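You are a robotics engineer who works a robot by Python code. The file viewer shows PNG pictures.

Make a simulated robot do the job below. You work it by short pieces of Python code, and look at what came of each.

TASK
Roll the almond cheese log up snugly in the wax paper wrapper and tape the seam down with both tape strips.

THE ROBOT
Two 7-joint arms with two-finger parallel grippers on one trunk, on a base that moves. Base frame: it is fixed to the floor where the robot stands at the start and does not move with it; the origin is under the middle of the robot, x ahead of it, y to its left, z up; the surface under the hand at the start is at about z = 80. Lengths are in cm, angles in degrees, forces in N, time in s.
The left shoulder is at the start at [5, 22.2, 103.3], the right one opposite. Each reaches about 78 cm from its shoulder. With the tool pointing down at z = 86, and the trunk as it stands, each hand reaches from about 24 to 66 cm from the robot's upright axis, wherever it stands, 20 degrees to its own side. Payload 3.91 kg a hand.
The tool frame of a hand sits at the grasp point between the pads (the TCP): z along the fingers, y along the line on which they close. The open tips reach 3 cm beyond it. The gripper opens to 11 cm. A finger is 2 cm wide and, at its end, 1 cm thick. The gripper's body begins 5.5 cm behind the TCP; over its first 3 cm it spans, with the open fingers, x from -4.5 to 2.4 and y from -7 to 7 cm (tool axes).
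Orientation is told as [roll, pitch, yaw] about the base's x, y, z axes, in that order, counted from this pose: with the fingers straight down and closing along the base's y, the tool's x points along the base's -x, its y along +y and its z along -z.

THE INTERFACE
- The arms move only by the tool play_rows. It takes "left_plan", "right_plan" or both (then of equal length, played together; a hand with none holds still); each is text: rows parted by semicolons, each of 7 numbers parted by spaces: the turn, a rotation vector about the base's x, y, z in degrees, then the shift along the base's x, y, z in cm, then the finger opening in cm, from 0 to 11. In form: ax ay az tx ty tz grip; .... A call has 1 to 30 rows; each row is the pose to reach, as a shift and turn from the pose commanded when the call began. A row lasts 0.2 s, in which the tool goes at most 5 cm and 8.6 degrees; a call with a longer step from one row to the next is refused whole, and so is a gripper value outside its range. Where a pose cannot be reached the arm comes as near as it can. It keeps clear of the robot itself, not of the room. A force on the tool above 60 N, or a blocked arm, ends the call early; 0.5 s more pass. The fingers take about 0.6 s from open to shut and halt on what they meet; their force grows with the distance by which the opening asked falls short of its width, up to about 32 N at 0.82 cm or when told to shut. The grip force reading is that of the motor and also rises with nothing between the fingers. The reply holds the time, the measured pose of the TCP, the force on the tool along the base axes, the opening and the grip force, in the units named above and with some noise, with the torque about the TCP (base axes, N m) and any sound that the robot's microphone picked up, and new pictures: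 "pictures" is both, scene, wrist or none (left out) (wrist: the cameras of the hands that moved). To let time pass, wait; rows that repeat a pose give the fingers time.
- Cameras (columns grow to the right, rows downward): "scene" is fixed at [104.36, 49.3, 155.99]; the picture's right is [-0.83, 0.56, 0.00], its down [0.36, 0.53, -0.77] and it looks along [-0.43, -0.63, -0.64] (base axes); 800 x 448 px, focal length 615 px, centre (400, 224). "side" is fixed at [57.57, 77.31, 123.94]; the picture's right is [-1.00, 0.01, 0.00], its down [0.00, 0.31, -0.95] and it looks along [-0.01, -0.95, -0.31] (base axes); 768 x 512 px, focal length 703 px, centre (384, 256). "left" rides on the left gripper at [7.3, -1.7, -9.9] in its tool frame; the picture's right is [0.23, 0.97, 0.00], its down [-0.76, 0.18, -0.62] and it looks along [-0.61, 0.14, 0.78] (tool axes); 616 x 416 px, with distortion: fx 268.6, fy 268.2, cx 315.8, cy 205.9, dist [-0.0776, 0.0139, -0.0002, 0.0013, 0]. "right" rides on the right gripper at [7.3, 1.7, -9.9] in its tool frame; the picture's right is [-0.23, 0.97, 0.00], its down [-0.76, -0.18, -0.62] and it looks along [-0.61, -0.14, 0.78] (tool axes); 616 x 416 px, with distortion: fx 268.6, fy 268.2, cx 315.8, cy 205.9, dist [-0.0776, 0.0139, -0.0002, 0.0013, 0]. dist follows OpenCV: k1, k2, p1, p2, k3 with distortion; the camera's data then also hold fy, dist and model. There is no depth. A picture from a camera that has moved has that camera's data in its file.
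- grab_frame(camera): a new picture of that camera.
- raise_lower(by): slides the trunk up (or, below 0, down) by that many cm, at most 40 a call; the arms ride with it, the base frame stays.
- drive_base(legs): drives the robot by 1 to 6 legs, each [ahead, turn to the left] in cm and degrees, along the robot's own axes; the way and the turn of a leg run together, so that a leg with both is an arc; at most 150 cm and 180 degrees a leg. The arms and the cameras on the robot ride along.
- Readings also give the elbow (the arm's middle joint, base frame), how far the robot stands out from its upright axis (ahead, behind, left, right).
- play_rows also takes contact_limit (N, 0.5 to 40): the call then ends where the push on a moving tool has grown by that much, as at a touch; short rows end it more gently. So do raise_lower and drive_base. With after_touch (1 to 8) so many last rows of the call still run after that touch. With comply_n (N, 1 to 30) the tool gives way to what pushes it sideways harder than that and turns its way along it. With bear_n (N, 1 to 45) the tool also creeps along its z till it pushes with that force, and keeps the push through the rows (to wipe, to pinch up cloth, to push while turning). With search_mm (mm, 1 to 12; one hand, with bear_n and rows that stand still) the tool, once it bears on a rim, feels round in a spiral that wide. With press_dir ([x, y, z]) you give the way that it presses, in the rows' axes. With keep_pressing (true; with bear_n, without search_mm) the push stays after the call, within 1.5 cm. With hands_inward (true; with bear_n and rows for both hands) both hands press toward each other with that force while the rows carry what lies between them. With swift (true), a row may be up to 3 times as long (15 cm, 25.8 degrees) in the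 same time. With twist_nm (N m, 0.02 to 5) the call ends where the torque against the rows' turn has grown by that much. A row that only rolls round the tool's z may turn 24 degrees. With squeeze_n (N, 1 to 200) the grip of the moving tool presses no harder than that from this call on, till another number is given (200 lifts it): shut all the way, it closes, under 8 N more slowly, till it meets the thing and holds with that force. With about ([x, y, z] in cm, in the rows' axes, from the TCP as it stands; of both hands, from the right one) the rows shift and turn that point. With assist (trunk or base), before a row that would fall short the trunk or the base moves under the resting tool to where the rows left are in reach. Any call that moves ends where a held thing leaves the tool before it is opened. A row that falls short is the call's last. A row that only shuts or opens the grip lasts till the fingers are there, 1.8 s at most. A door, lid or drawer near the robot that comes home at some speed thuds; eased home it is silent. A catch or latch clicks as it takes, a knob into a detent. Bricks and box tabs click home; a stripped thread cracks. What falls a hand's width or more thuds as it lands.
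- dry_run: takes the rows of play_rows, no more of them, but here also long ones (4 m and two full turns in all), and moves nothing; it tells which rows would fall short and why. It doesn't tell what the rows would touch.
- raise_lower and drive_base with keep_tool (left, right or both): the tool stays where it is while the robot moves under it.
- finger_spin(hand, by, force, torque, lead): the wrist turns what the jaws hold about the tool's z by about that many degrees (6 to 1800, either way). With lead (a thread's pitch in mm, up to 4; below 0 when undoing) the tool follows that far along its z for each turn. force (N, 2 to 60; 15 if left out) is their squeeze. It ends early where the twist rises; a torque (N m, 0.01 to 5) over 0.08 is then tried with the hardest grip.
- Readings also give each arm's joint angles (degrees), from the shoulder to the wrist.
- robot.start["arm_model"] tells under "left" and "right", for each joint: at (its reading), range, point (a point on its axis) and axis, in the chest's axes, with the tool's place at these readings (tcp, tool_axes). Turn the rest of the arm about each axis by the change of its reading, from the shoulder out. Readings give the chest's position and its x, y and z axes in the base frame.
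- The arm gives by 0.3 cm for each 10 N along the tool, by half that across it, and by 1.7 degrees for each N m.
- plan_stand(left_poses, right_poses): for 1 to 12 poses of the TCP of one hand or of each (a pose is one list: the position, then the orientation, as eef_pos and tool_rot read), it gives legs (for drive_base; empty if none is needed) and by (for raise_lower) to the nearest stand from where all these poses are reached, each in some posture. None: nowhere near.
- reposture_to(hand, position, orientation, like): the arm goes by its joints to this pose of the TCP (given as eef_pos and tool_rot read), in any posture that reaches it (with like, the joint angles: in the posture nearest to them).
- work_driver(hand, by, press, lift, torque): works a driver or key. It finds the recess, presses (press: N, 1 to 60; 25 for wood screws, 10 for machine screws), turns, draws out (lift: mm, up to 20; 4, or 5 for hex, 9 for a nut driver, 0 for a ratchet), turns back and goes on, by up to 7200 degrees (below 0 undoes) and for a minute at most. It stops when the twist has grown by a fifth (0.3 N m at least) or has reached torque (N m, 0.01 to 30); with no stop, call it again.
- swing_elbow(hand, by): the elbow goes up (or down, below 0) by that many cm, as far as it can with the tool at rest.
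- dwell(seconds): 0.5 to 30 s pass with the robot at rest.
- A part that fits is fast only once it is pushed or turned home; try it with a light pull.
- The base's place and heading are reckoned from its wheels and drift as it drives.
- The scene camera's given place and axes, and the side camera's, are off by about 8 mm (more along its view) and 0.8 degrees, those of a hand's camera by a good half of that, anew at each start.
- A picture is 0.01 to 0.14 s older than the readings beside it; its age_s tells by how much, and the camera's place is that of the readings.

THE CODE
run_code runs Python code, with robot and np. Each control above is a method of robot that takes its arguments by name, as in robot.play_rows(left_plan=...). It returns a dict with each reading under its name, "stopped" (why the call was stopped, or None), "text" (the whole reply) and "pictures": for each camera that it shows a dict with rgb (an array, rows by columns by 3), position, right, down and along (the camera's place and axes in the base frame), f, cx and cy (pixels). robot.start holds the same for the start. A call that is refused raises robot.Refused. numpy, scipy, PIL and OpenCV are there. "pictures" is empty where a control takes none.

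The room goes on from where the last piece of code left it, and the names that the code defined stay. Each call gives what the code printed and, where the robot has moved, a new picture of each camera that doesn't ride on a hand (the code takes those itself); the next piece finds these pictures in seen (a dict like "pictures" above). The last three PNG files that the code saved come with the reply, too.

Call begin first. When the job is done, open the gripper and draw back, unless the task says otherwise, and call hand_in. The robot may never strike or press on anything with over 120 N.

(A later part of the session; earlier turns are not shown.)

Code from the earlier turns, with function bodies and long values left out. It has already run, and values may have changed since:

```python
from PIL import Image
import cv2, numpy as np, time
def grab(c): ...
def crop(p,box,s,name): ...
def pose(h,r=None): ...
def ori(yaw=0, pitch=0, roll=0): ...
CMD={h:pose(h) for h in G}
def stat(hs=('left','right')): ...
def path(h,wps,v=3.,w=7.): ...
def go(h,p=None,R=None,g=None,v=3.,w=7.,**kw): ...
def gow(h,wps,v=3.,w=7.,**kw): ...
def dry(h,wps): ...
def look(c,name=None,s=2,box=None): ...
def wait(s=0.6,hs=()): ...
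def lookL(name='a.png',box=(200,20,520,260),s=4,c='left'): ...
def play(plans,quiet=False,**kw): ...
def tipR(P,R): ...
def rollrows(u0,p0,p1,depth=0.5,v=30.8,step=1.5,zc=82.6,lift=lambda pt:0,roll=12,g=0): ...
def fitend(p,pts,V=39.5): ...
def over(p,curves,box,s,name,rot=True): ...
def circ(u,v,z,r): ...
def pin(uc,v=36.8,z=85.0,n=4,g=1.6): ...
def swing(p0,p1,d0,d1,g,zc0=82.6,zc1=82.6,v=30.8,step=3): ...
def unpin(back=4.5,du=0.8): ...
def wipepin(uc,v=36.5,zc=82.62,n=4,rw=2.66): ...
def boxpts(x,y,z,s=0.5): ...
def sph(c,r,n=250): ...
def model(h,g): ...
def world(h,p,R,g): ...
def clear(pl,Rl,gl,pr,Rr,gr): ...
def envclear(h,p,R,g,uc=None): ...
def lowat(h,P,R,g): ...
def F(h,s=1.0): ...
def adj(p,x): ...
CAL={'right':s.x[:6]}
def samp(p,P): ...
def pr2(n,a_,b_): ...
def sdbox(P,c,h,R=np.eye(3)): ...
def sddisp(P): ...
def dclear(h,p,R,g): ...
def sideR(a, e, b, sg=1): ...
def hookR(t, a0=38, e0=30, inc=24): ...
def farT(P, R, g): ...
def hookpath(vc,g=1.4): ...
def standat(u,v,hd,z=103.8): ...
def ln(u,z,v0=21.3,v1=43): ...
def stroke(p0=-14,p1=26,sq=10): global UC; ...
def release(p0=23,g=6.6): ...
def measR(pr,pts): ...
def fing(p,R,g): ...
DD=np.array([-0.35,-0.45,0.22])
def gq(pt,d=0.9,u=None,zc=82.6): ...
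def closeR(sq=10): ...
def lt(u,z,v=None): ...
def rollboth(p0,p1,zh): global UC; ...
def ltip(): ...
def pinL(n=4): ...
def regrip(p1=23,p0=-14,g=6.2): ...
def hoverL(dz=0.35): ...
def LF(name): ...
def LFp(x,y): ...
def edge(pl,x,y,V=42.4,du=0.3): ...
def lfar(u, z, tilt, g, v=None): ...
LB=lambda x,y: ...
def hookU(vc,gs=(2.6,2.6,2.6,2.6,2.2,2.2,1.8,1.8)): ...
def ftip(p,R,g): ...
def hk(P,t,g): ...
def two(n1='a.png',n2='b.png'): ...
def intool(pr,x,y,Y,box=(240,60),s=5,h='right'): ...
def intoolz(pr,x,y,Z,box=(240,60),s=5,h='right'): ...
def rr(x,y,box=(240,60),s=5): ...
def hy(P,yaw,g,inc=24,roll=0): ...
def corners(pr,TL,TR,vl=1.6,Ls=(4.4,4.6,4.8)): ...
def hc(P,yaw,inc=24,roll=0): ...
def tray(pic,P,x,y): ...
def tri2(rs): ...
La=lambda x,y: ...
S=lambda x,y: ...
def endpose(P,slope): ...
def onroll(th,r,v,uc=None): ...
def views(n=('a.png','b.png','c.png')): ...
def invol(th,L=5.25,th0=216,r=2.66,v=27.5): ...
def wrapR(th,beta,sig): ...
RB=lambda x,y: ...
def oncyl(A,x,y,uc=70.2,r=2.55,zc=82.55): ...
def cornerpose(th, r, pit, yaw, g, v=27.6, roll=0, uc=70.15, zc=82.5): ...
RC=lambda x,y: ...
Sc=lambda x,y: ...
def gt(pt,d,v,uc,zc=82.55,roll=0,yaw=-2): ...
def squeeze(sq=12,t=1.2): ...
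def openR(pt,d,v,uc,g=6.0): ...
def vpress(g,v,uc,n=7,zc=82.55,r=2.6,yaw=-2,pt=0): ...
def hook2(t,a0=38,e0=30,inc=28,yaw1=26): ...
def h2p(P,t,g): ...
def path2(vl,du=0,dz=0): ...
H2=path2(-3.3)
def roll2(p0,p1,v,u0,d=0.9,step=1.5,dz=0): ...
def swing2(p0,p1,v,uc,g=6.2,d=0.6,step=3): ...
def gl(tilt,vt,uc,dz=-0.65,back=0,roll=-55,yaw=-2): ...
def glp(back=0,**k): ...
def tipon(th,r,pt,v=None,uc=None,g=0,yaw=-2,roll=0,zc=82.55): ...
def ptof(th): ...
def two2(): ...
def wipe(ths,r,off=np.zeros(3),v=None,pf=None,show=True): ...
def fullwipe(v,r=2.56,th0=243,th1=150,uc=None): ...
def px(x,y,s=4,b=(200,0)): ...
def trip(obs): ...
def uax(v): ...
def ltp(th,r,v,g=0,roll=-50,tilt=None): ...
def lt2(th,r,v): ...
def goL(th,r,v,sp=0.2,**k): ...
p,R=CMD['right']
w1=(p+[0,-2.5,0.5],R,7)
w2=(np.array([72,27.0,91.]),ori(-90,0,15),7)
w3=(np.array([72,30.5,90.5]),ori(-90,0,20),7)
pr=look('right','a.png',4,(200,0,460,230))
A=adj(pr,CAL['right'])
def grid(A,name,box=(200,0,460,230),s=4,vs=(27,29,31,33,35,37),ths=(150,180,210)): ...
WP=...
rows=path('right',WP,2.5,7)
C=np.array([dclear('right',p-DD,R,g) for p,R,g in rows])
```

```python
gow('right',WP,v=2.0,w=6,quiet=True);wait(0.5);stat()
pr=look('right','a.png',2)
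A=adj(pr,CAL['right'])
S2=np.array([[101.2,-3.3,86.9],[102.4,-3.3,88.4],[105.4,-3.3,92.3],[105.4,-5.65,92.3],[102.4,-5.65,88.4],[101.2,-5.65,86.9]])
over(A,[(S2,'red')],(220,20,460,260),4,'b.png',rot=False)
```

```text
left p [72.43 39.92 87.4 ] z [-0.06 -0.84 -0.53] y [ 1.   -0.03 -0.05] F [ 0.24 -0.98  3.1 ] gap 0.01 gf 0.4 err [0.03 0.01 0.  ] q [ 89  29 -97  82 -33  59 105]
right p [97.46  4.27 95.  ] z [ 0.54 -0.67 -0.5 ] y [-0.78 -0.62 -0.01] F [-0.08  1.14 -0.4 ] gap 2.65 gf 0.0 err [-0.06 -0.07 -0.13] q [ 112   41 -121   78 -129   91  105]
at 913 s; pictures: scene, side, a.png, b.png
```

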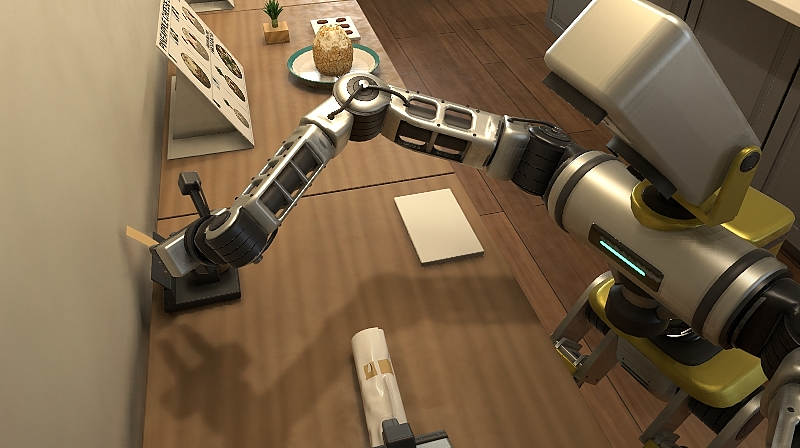

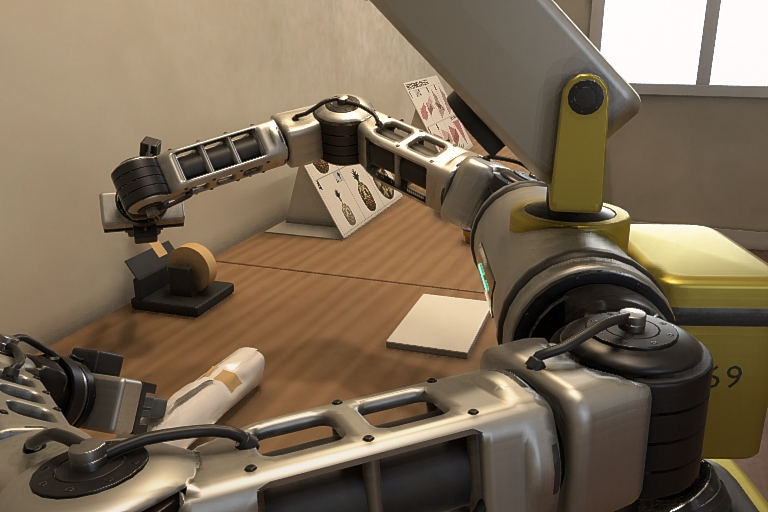

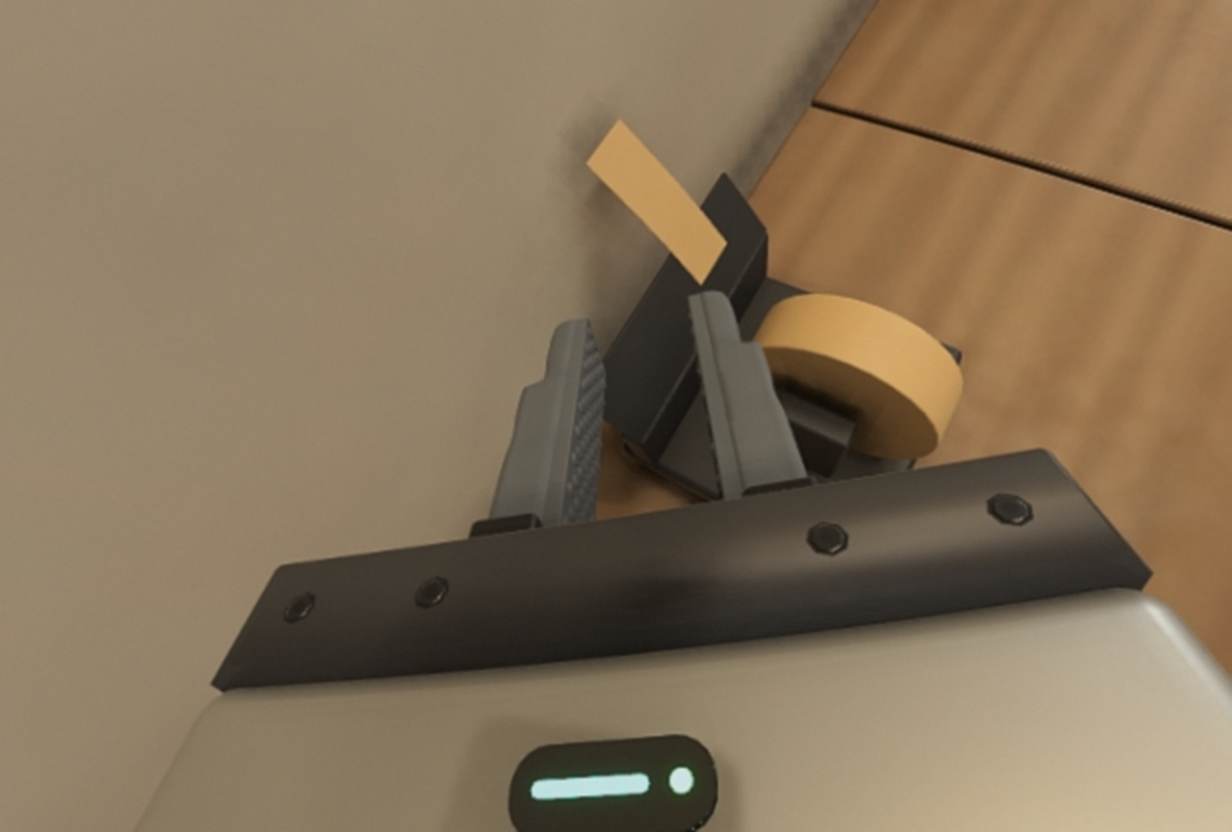

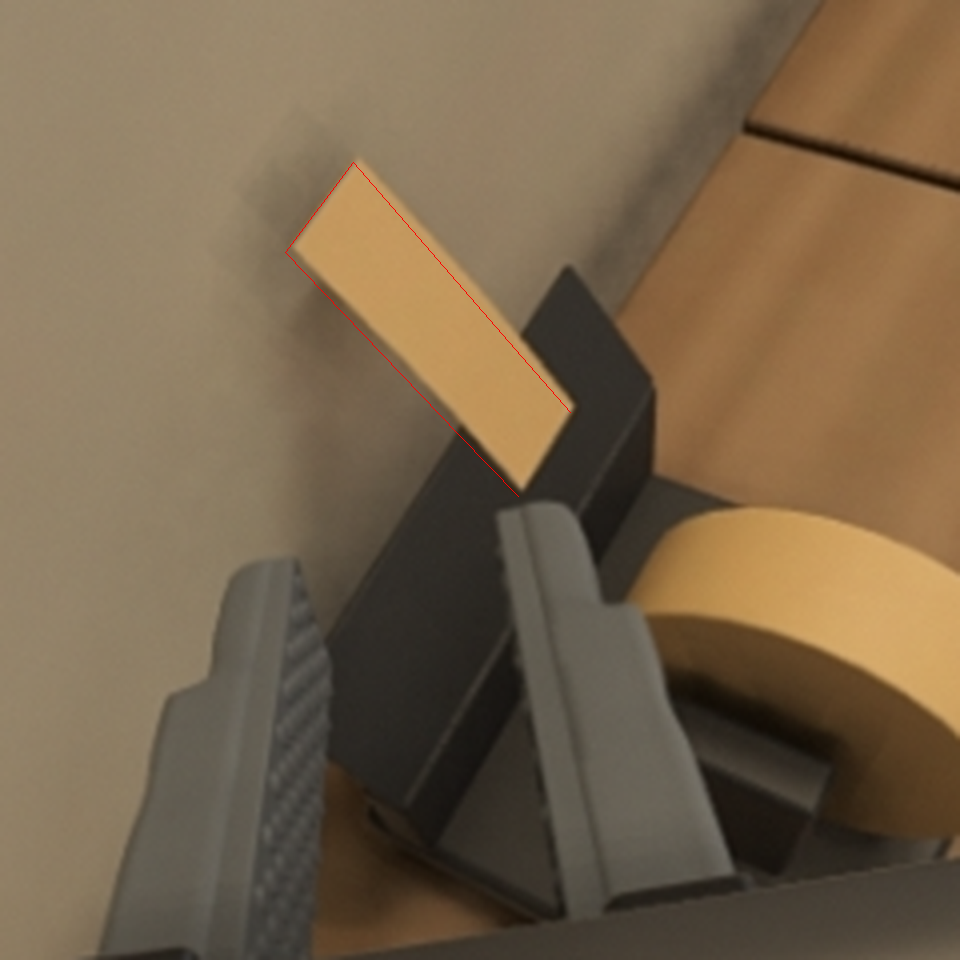

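```python
gow('right',[(H2[0][0]+[-0.8,1,1],H2[0][1],2.6)],v=1.0,quiet=True)
gow('right',[H2[0]],v=0.3,contact_limit=3,quiet=True)
pr=look('right','a.png',5,(240,60,440,260))
gow('right',[H2[1]],v=0.25,contact_limit=3,quiet=True);wait(0.5,['right'])
pr=look('right','b.png',5,(240,60,440,260))
```

```text
right p [101.54  -2.02  90.77] z [ 0.54 -0.67 -0.5 ] y [-0.78 -0.62 -0.01] F [-0.33  0.63  0.6 ] gap 2.65 gf 0.2 err [-0.12 -0.06 -0.26] q [ 106   42 -124   65 -131   78  102]
at 920 s; pictures: scene, side, a.png, b.png
```

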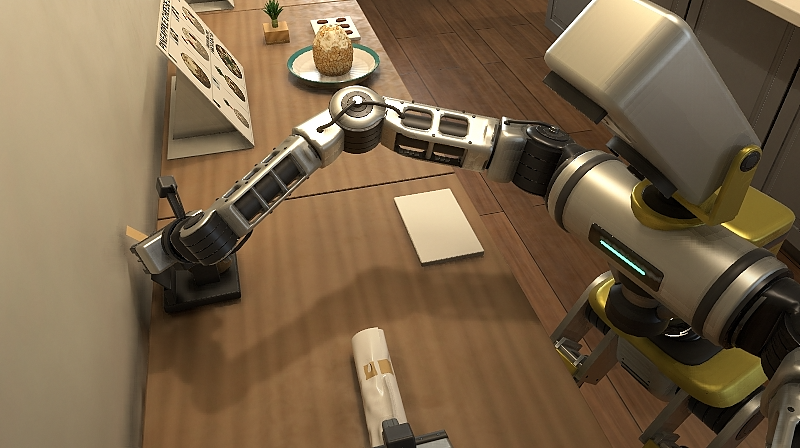

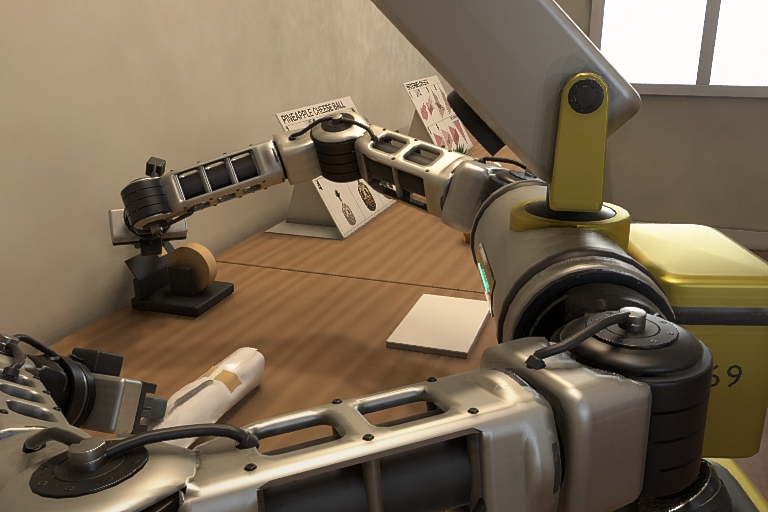

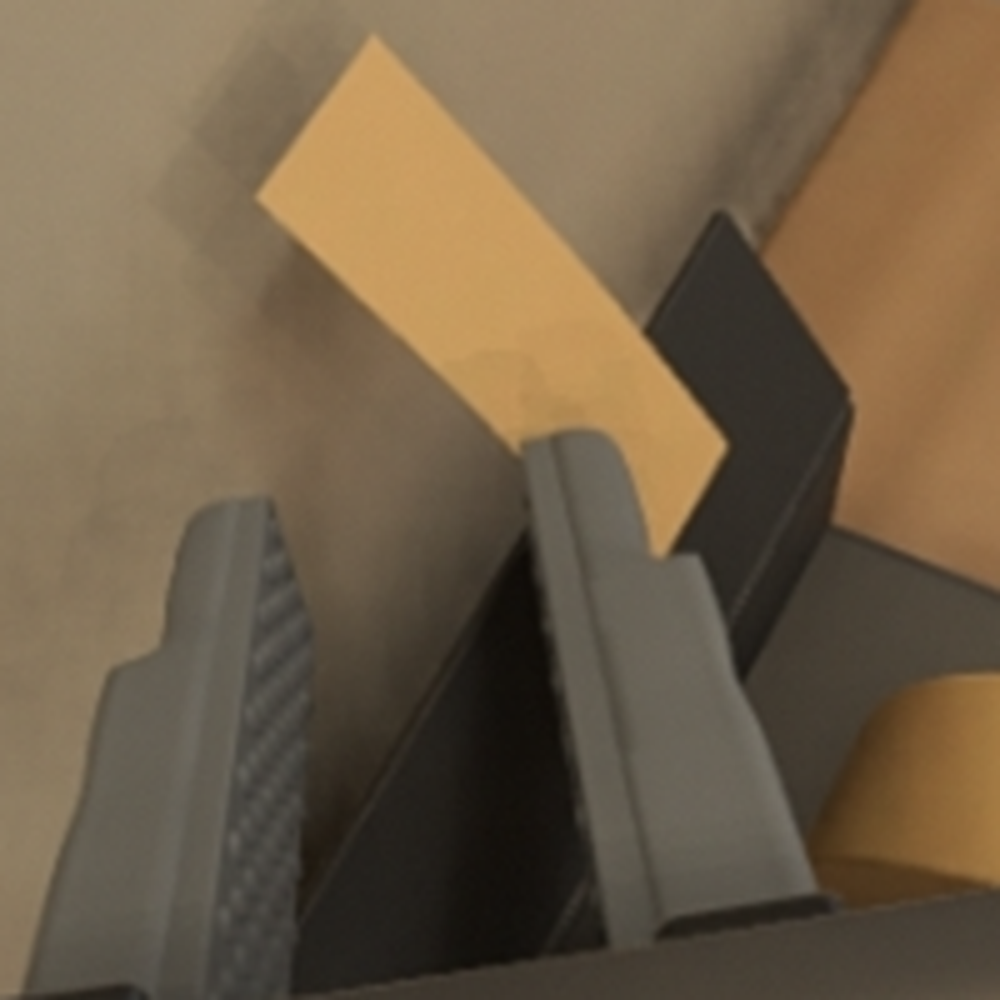

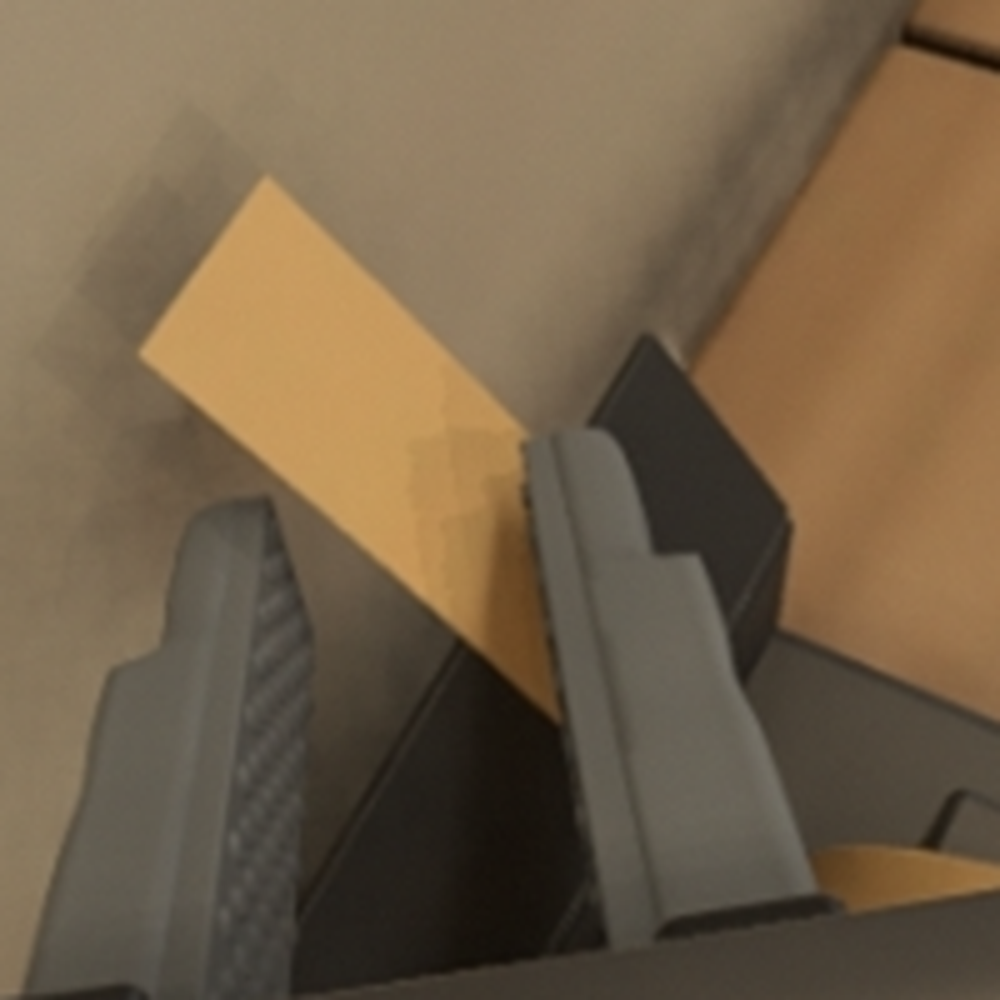

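```python
oH=np.array([0.1,0,0.1])
def hgo(k,sp=0.2,d=np.zeros(3)):
    p,R,g=H2[k];go('right',p+oH+d,R,g,v=sp,w=2.5,quiet=True,contact_limit=3);wait(0.5,['right'])
hgo(2)
pr=look('right','a.png',5,(240,60,440,260))
hgo(3)
pr=look('right','b.png',5,(240,60,440,260))
pc=grab('scene');crop(pc,(110,200,200,290),10,'c.png')
```

```text
right p [101.88  -2.59  90.86] z [ 0.54 -0.68 -0.5 ] y [-0.78 -0.62 -0.01] F [-1.5   0.96  0.5 ] gap 2.6 gf 1.1 err [-0.09  0.07 -0.12] q [ 105   42 -124   64 -131   77  100]
right p [101.66  -3.28  90.87] z [ 0.54 -0.68 -0.51] y [-0.79 -0.62 -0.  ] F [ 1.55 -0.2  -0.1 ] gap 2.6 gf 0.0 err [-0.11 -0.02 -0.16] q [ 106   43 -124   64 -131   77  100]
at 923 s; pictures: scene, side, a.png, b.png, c.png
```

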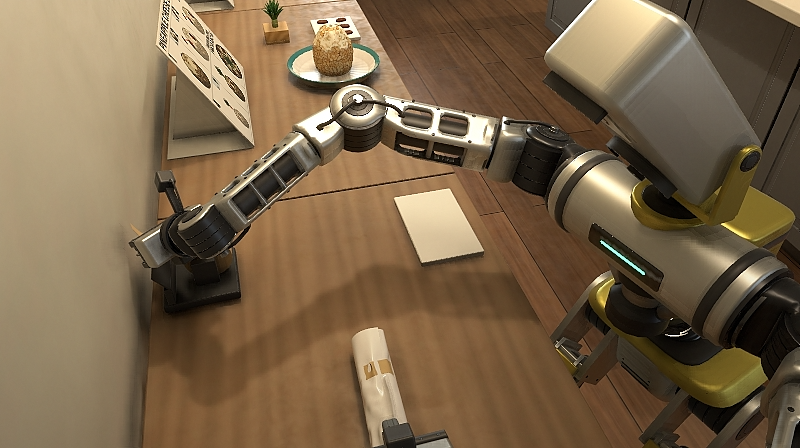

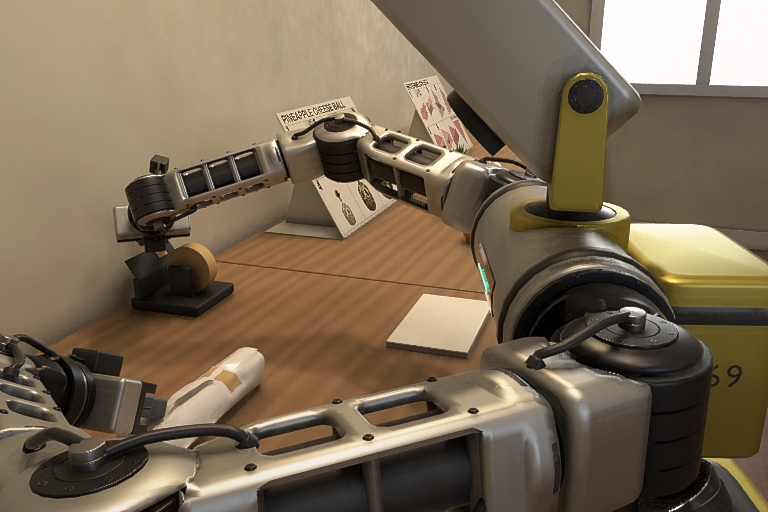

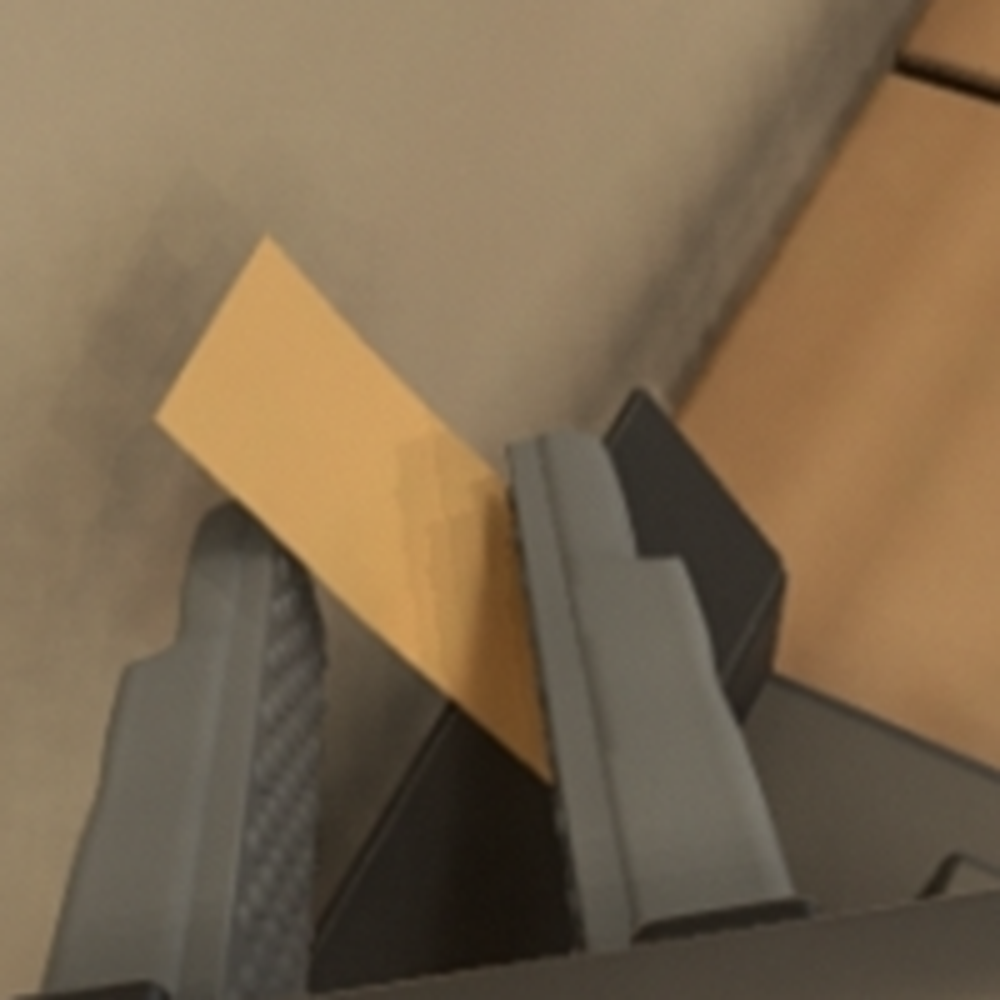

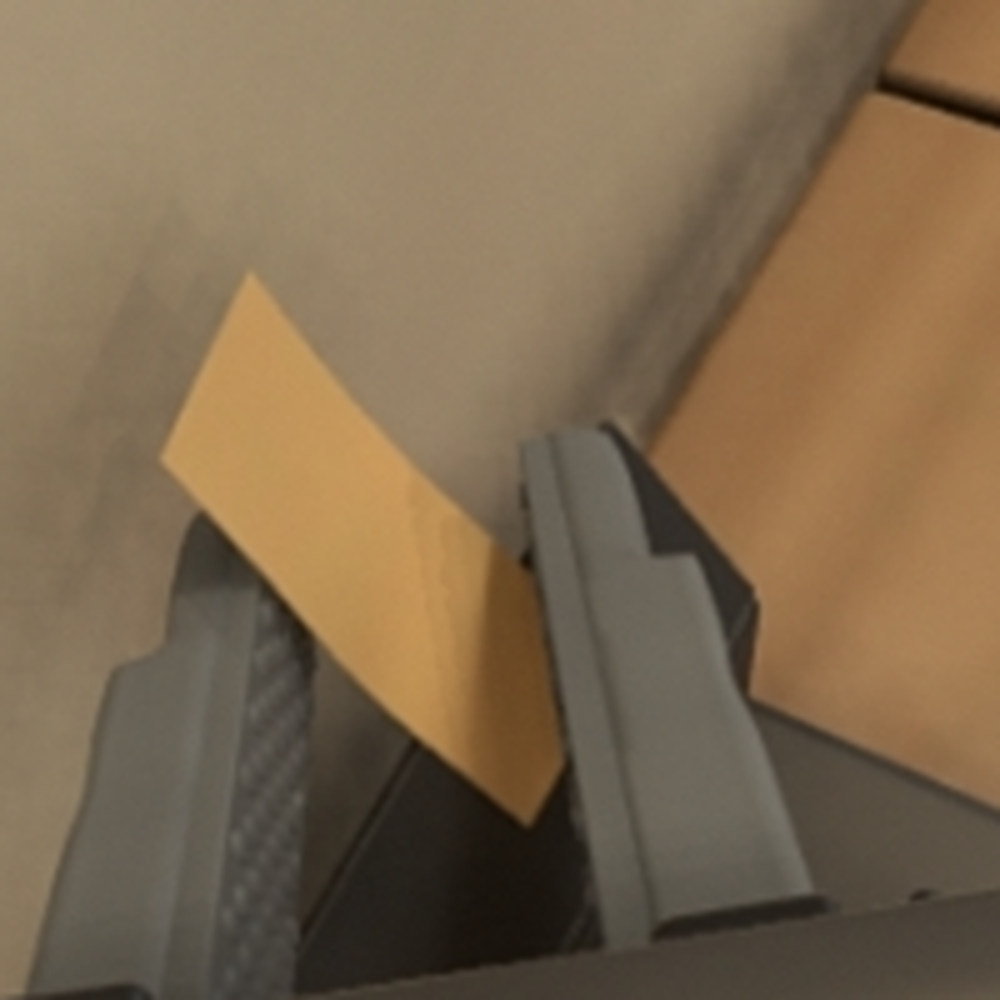

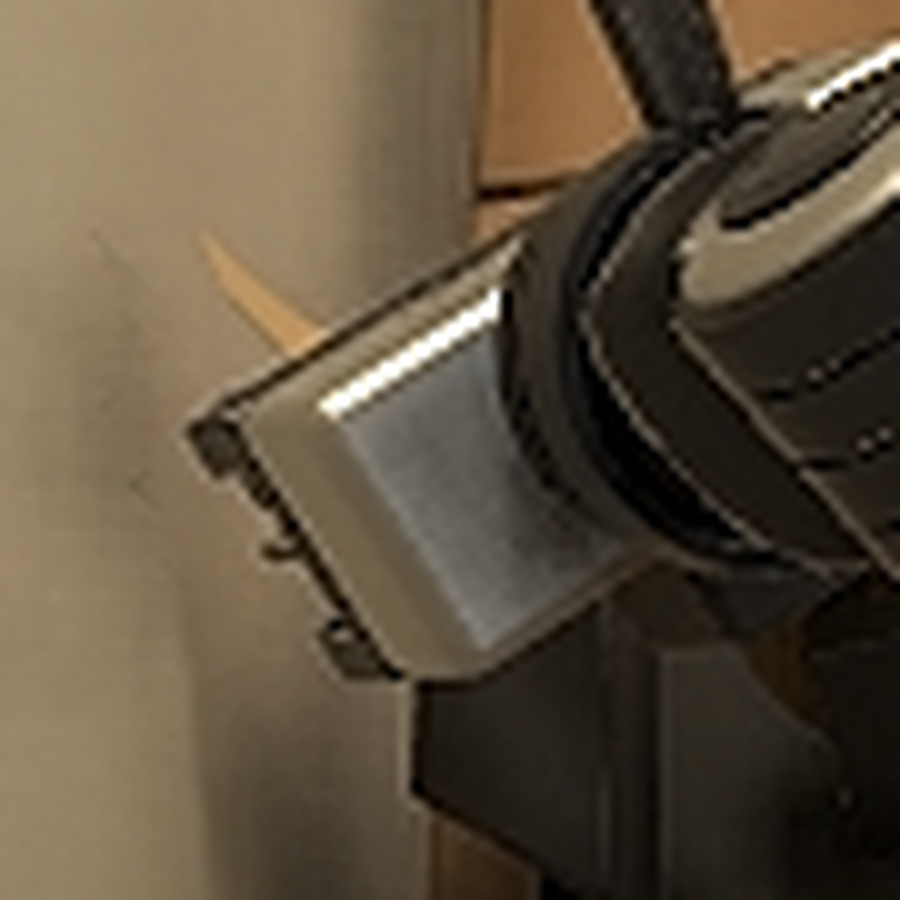

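```python
hgo(4)
pr=look('right','a.png',5,(240,60,440,260))
hgo(5)
pr=look('right','b.png',5,(240,60,440,260))
pc=grab('scene');crop(pc,(110,200,200,290),10,'c.png')
```

```text
right p [101.37  -4.22  91.53] z [ 0.54 -0.58 -0.62] y [-0.78 -0.62 -0.09] F [0.09 0.03 0.5 ] gap 2.6 gf 0.0 err [-0.03 -0.17 -0.22] q [ 108   48 -120   66 -126   74   97]
right p [101.22  -4.73  92.25] z [ 0.51 -0.38 -0.77] y [-0.77 -0.59 -0.22] F [-0.57 -0.2  -0.3 ] gap 2.58 gf 0.1 err [-0.05 -0.01 -0.09] q [ 108   52 -113   62 -112   70   88]
at 928 s; pictures: scene, side, a.png, b.png, c.png
```

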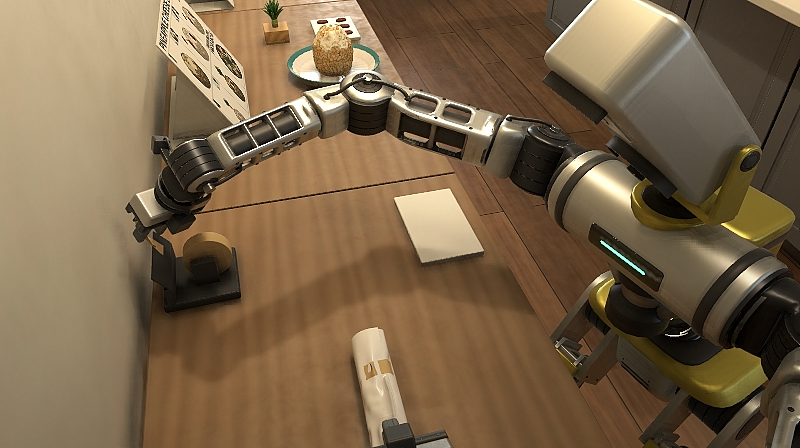

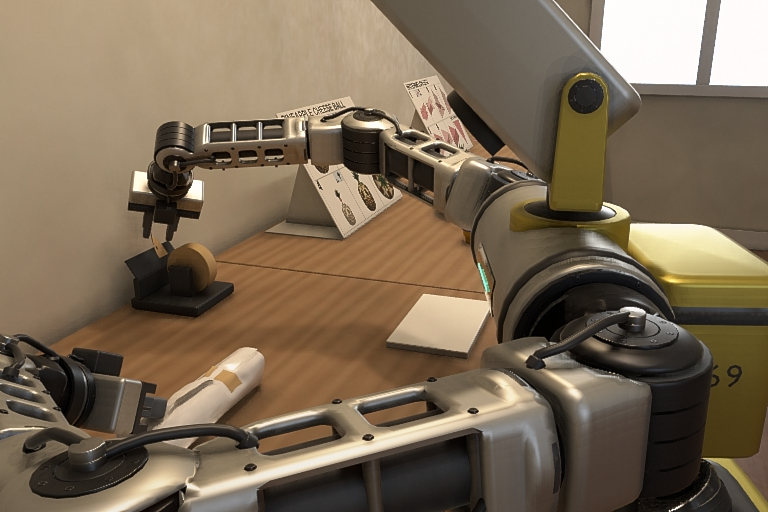

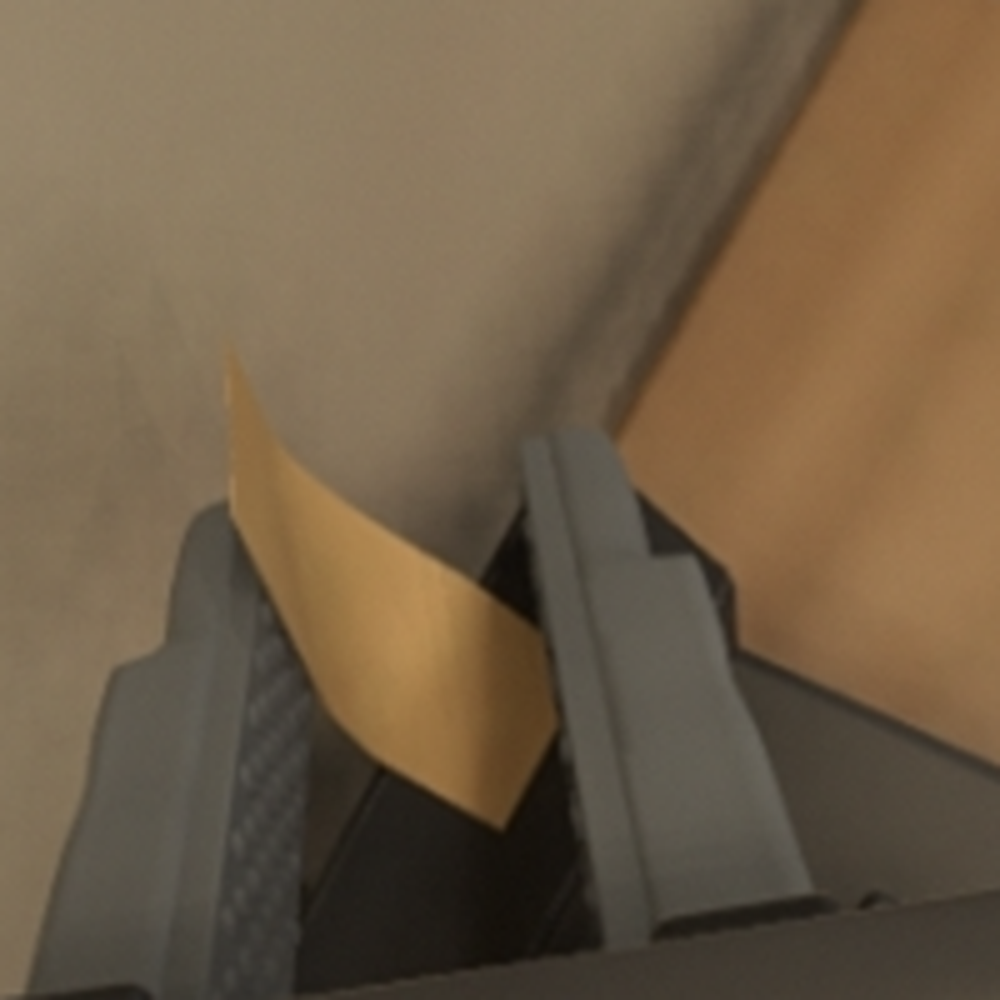

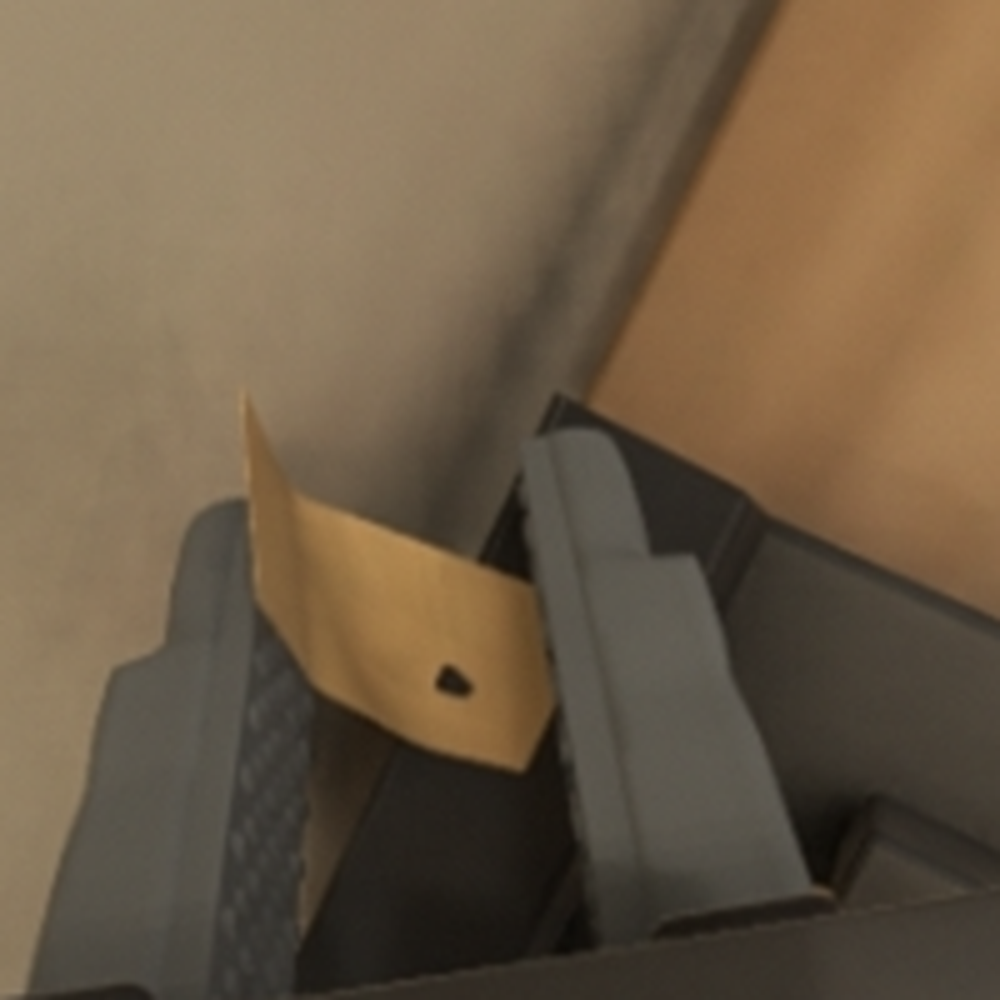

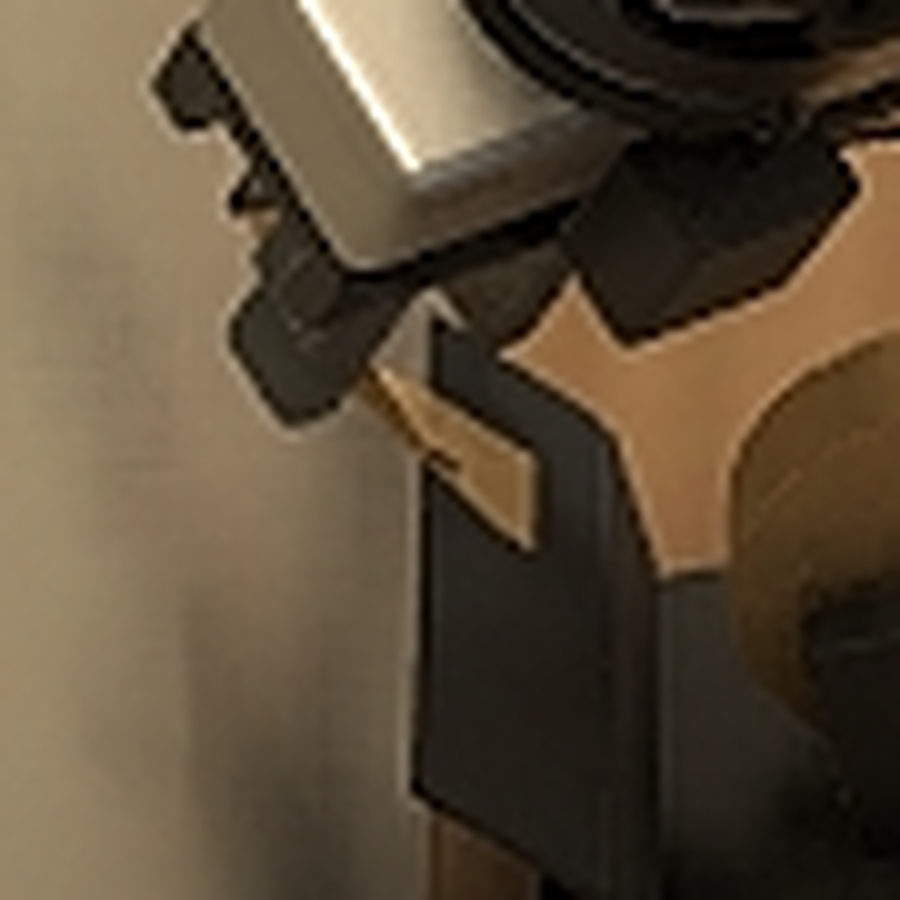

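```python
hgo(6)
pr=look('right','a.png',5,(240,60,440,260))
hgo(7)
pr=look('right','b.png',5,(240,60,440,260))
pc=grab('scene');crop(pc,(110,200,190,280),6,'c1.png')
ps=grab('side');crop(ps,(120,200,200,280),6,'c2.png')
im=Image.new('RGB',(960,480));im.paste(Image.open('c1.png'),(0,0));im.paste(Image.open('c2.png'),(480,0));im.resize((1440,720),Image.LANCZOS).save('c.png')
import os
for n in ('a.png','b.png','c.png'): Image.open(n).save(n)
```

```text
right p [101.29  -5.71  92.44] z [ 0.48 -0.09 -0.87] y [-0.77 -0.51 -0.37] F [-0.77  0.68  0.  ] gap 2.61 gf 0.0 err [ 0.01 -0.14 -0.28] q [ 105   56 -104   53  -95   68   76]
right p [101.29  -6.51  92.67] z [ 0.43  0.21 -0.88] y [-0.79 -0.38 -0.48] F [ 0.38  0.13 -0.2 ] gap 2.61 gf 0.0 err [-0.01 -0.09 -0.07] q [100  53 -94  35 -76  72  61]
at 933 s; pictures: scene, side, a.png, b.png, c.png
```

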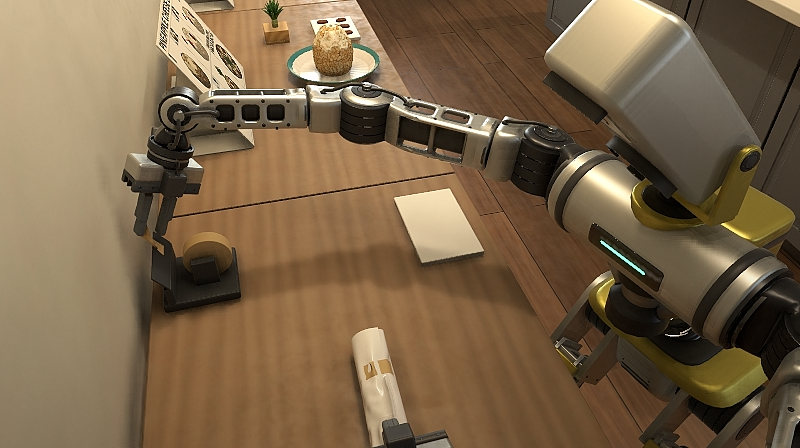

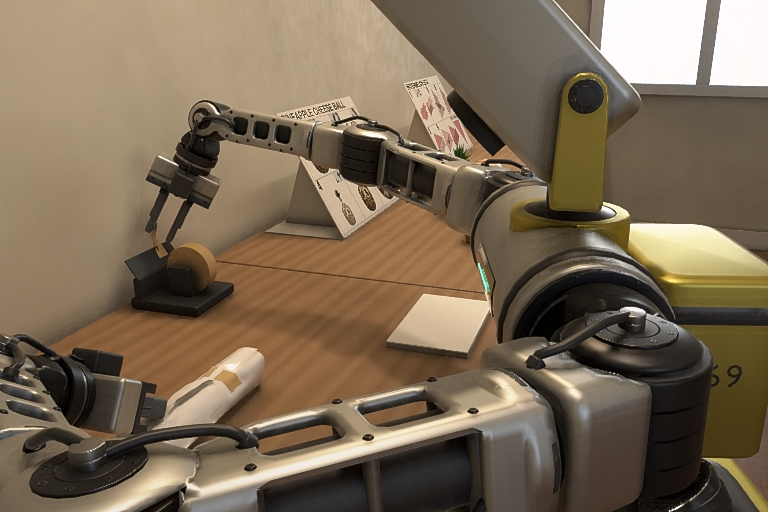

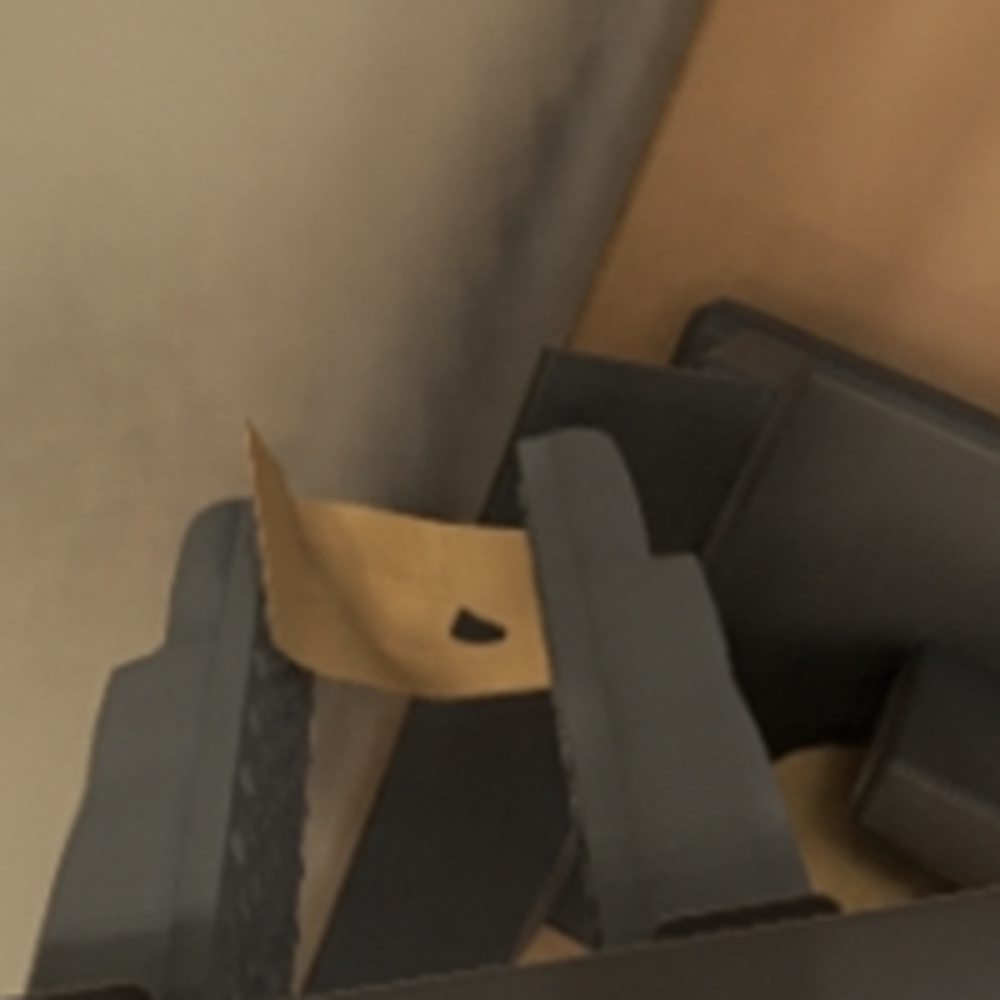

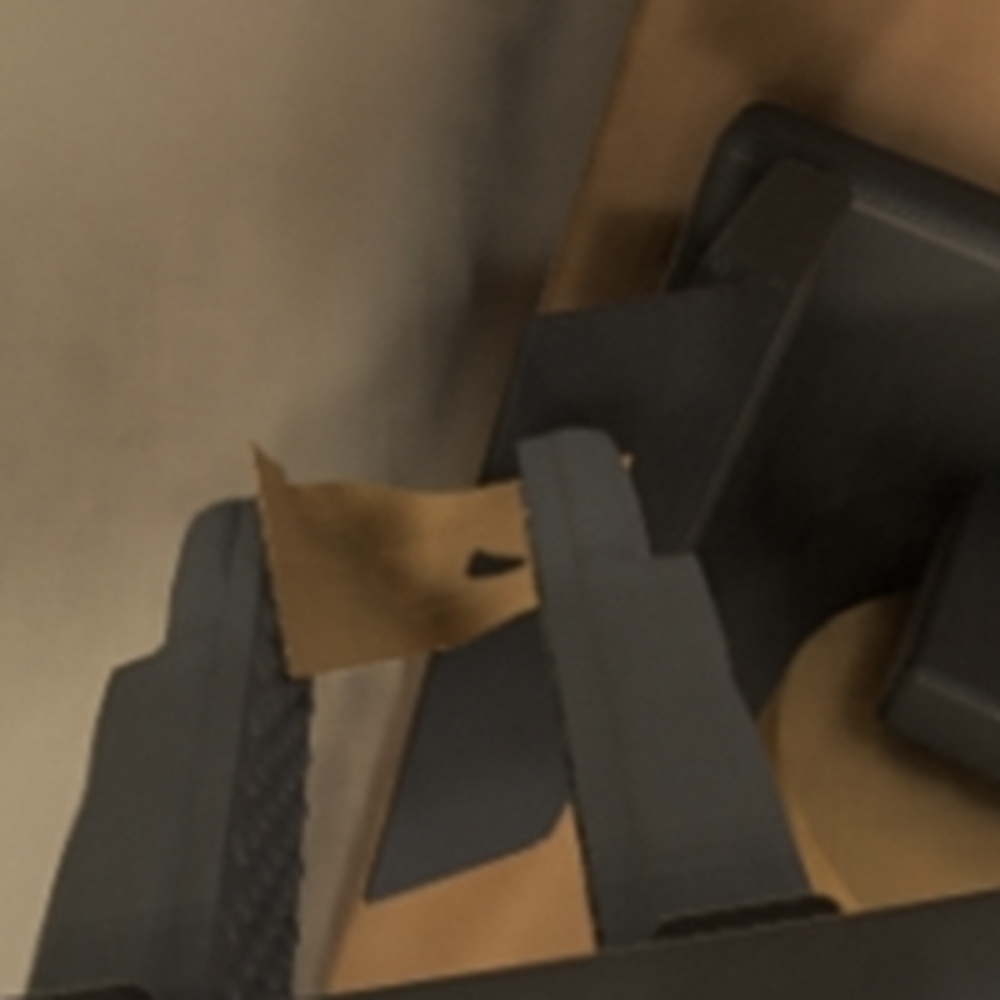

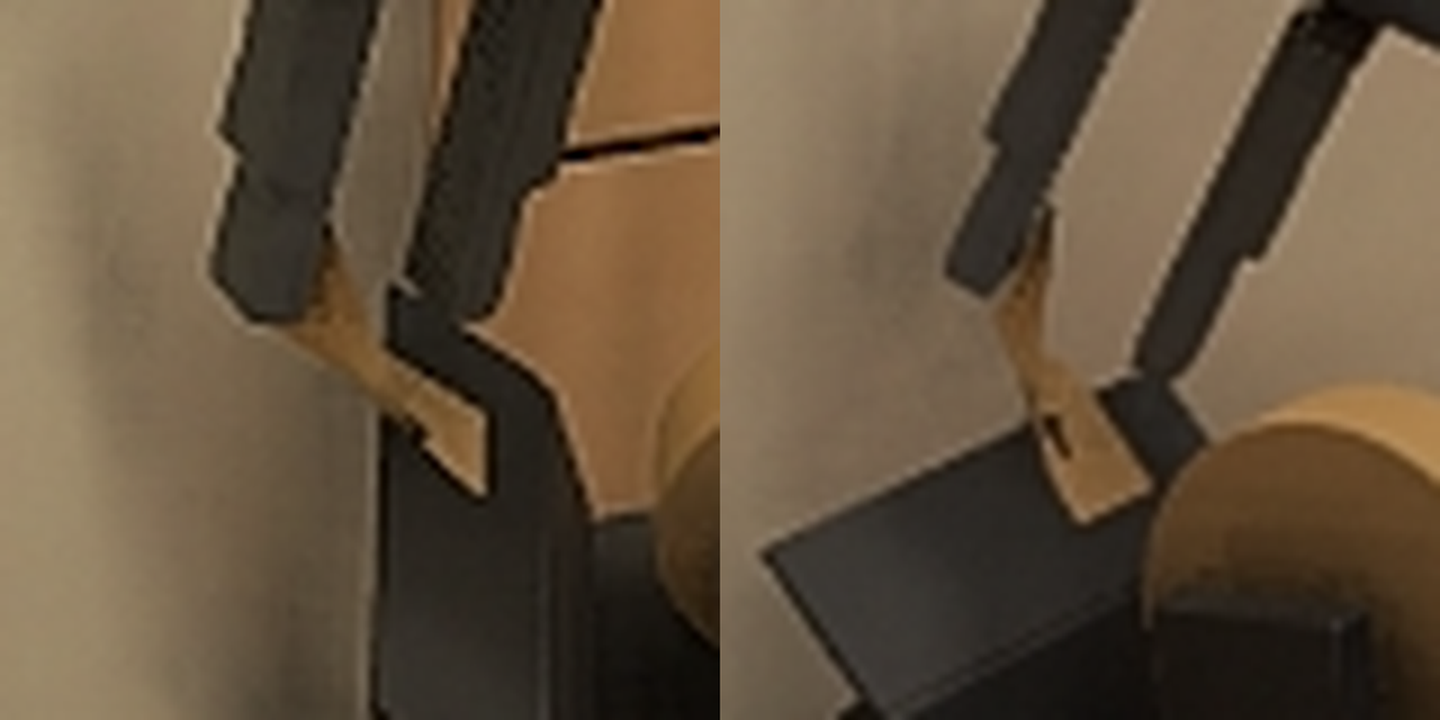

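```python
corners(pr,(293,680),(253,440),vl=-3.3)
p,R=pose('right');print('far tip',(p+3*R[:,2]-1.3*R[:,1]).round(2),'x',R[:,0].round(2))
A=adj(pr,CAL['right'])
for nm,(x,y) in [('TL',(293,680)),('TR',(253,440))]:
    o,r=tray(A,(p,R),240+(x+.5)/5-.5,60+(y+.5)/5-.5)
    print(nm,[(o+r*(zz-o[2])/r[2]).round(2) for zz in (0.5,1,1.5,2,2.5)])
```

```text
TL 4.4 [102.9   -5.43  92.22] tool [-0.26 -1.47  1.32]
TL 4.6 [102.85  -5.59  92.36] tool [-0.14 -1.43  1.14]
TL 4.8 [102.78  -5.77  92.5 ] tool [-0.01 -1.38  0.95]
TR 4.4 [103.86  -7.89  91.91] tool [ 2.37 -1.13  1.48]
TR 4.6 [103.77  -8.05  92.09] tool [ 2.47 -1.08  1.24]
TR 4.8 [103.68  -8.2   92.25] tool [ 2.57 -1.04  1.03]
far tip [103.61  -5.37  90.66] x [ 0.44 -0.9  -0.01]
TL [array([ 0.3 , -1.27,  0.5 ]), array([-0.04, -1.39,  1.  ]), array([-0.39, -1.51,  1.5 ]), array([-0.73, -1.63,  2.  ]), array([-1.08, -1.76,  2.5 ])]
TR [array([ 2.81, -0.93,  0.5 ]), array([ 2.58, -1.03,  1.  ]), array([ 2.36, -1.14,  1.5 ]), array([ 2.13, -1.24,  2.  ]), array([ 1.91, -1.34,  2.5 ])]
at 933 s; pictures: none, as the robot has not moved
```

```python
Rh=CMD['right'][1].copy()
ft0=CMD['right'][0]+3*Rh[:,2]-1.3*Rh[:,1]
ft1=ft0+np.array([-0.35,-0.15,0.3])
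def fp(ft,g,R=None):
    R=Rh if R is None else R;return (np.array(ft)-3*R[:,2]+g/2*R[:,1],R,g)
gs=[2.2,1.8,1.4,1.0,0.6,0.3]
rows=[fp(ft0+(ft1-ft0)*(2.6-g)/2.6,g) for g in gs]
print([dclear('right',p-DD,R,g)[[0,1,2]] for p,R,g in rows+[fp(ft1,0)]])
play({'right':[r_ for r_ in rows[:3] for _ in range(2)]},squeeze_n=25,quiet=True);wait(0.5,['right'])
pr=look('right','a.png',5,(240,60,440,260))
play({'right':[r_ for r_ in rows[3:] for _ in range(2)]+[fp(ft1,0)]*3},squeeze_n=25,quiet=True);wait(0.8,['right'])
pr=look('right','b.png',5,(240,60,440,260))
def ext(name='c.png',b1=(110,200,190,280),b2=(120,200,200,280)):
    pc=grab('scene');ps=grab('side');im=Image.new('RGB',(1440,720))
    im.paste(Image.fromarray(pc['rgb']).crop(b1).resize((720,720),Image.LANCZOS),(0,0));im.paste(Image.fromarray(ps['rgb']).crop(b2).resize((720,720),Image.LANCZOS),(720,0));im.save(name)
ext()
```

```text
[array([1.62, 1.77, 1.24]), array([1.68, 1.67, 1.31]), array([1.73, 1.56, 1.41]), array([1.78, 1.46, 1.58]), array([1.84, 1.35, 1.81]), array([1.88, 1.28, 1.99]), array([1.92, 1.2 , 2.16])]
right p [101.69  -6.38  92.92] z [ 0.43  0.22 -0.88] y [-0.79 -0.38 -0.48] F [-0.32  0.31  0.6 ] gap 1.43 gf 0.1 err [ 0.08 -0.12 -0.24] q [100  52 -94  32 -76  73  60]
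right p [102.    -6.24  93.43] z [ 0.43  0.21 -0.88] y [-0.79 -0.38 -0.48] F [-0.38  0.18  0.5 ] gap 0.15 gf 31.3 err [ 0.02 -0.17 -0.22] q [101  50 -94  29 -76  74  59]
at 938 s; pictures: scene, side, a.png, b.png, c.png
```

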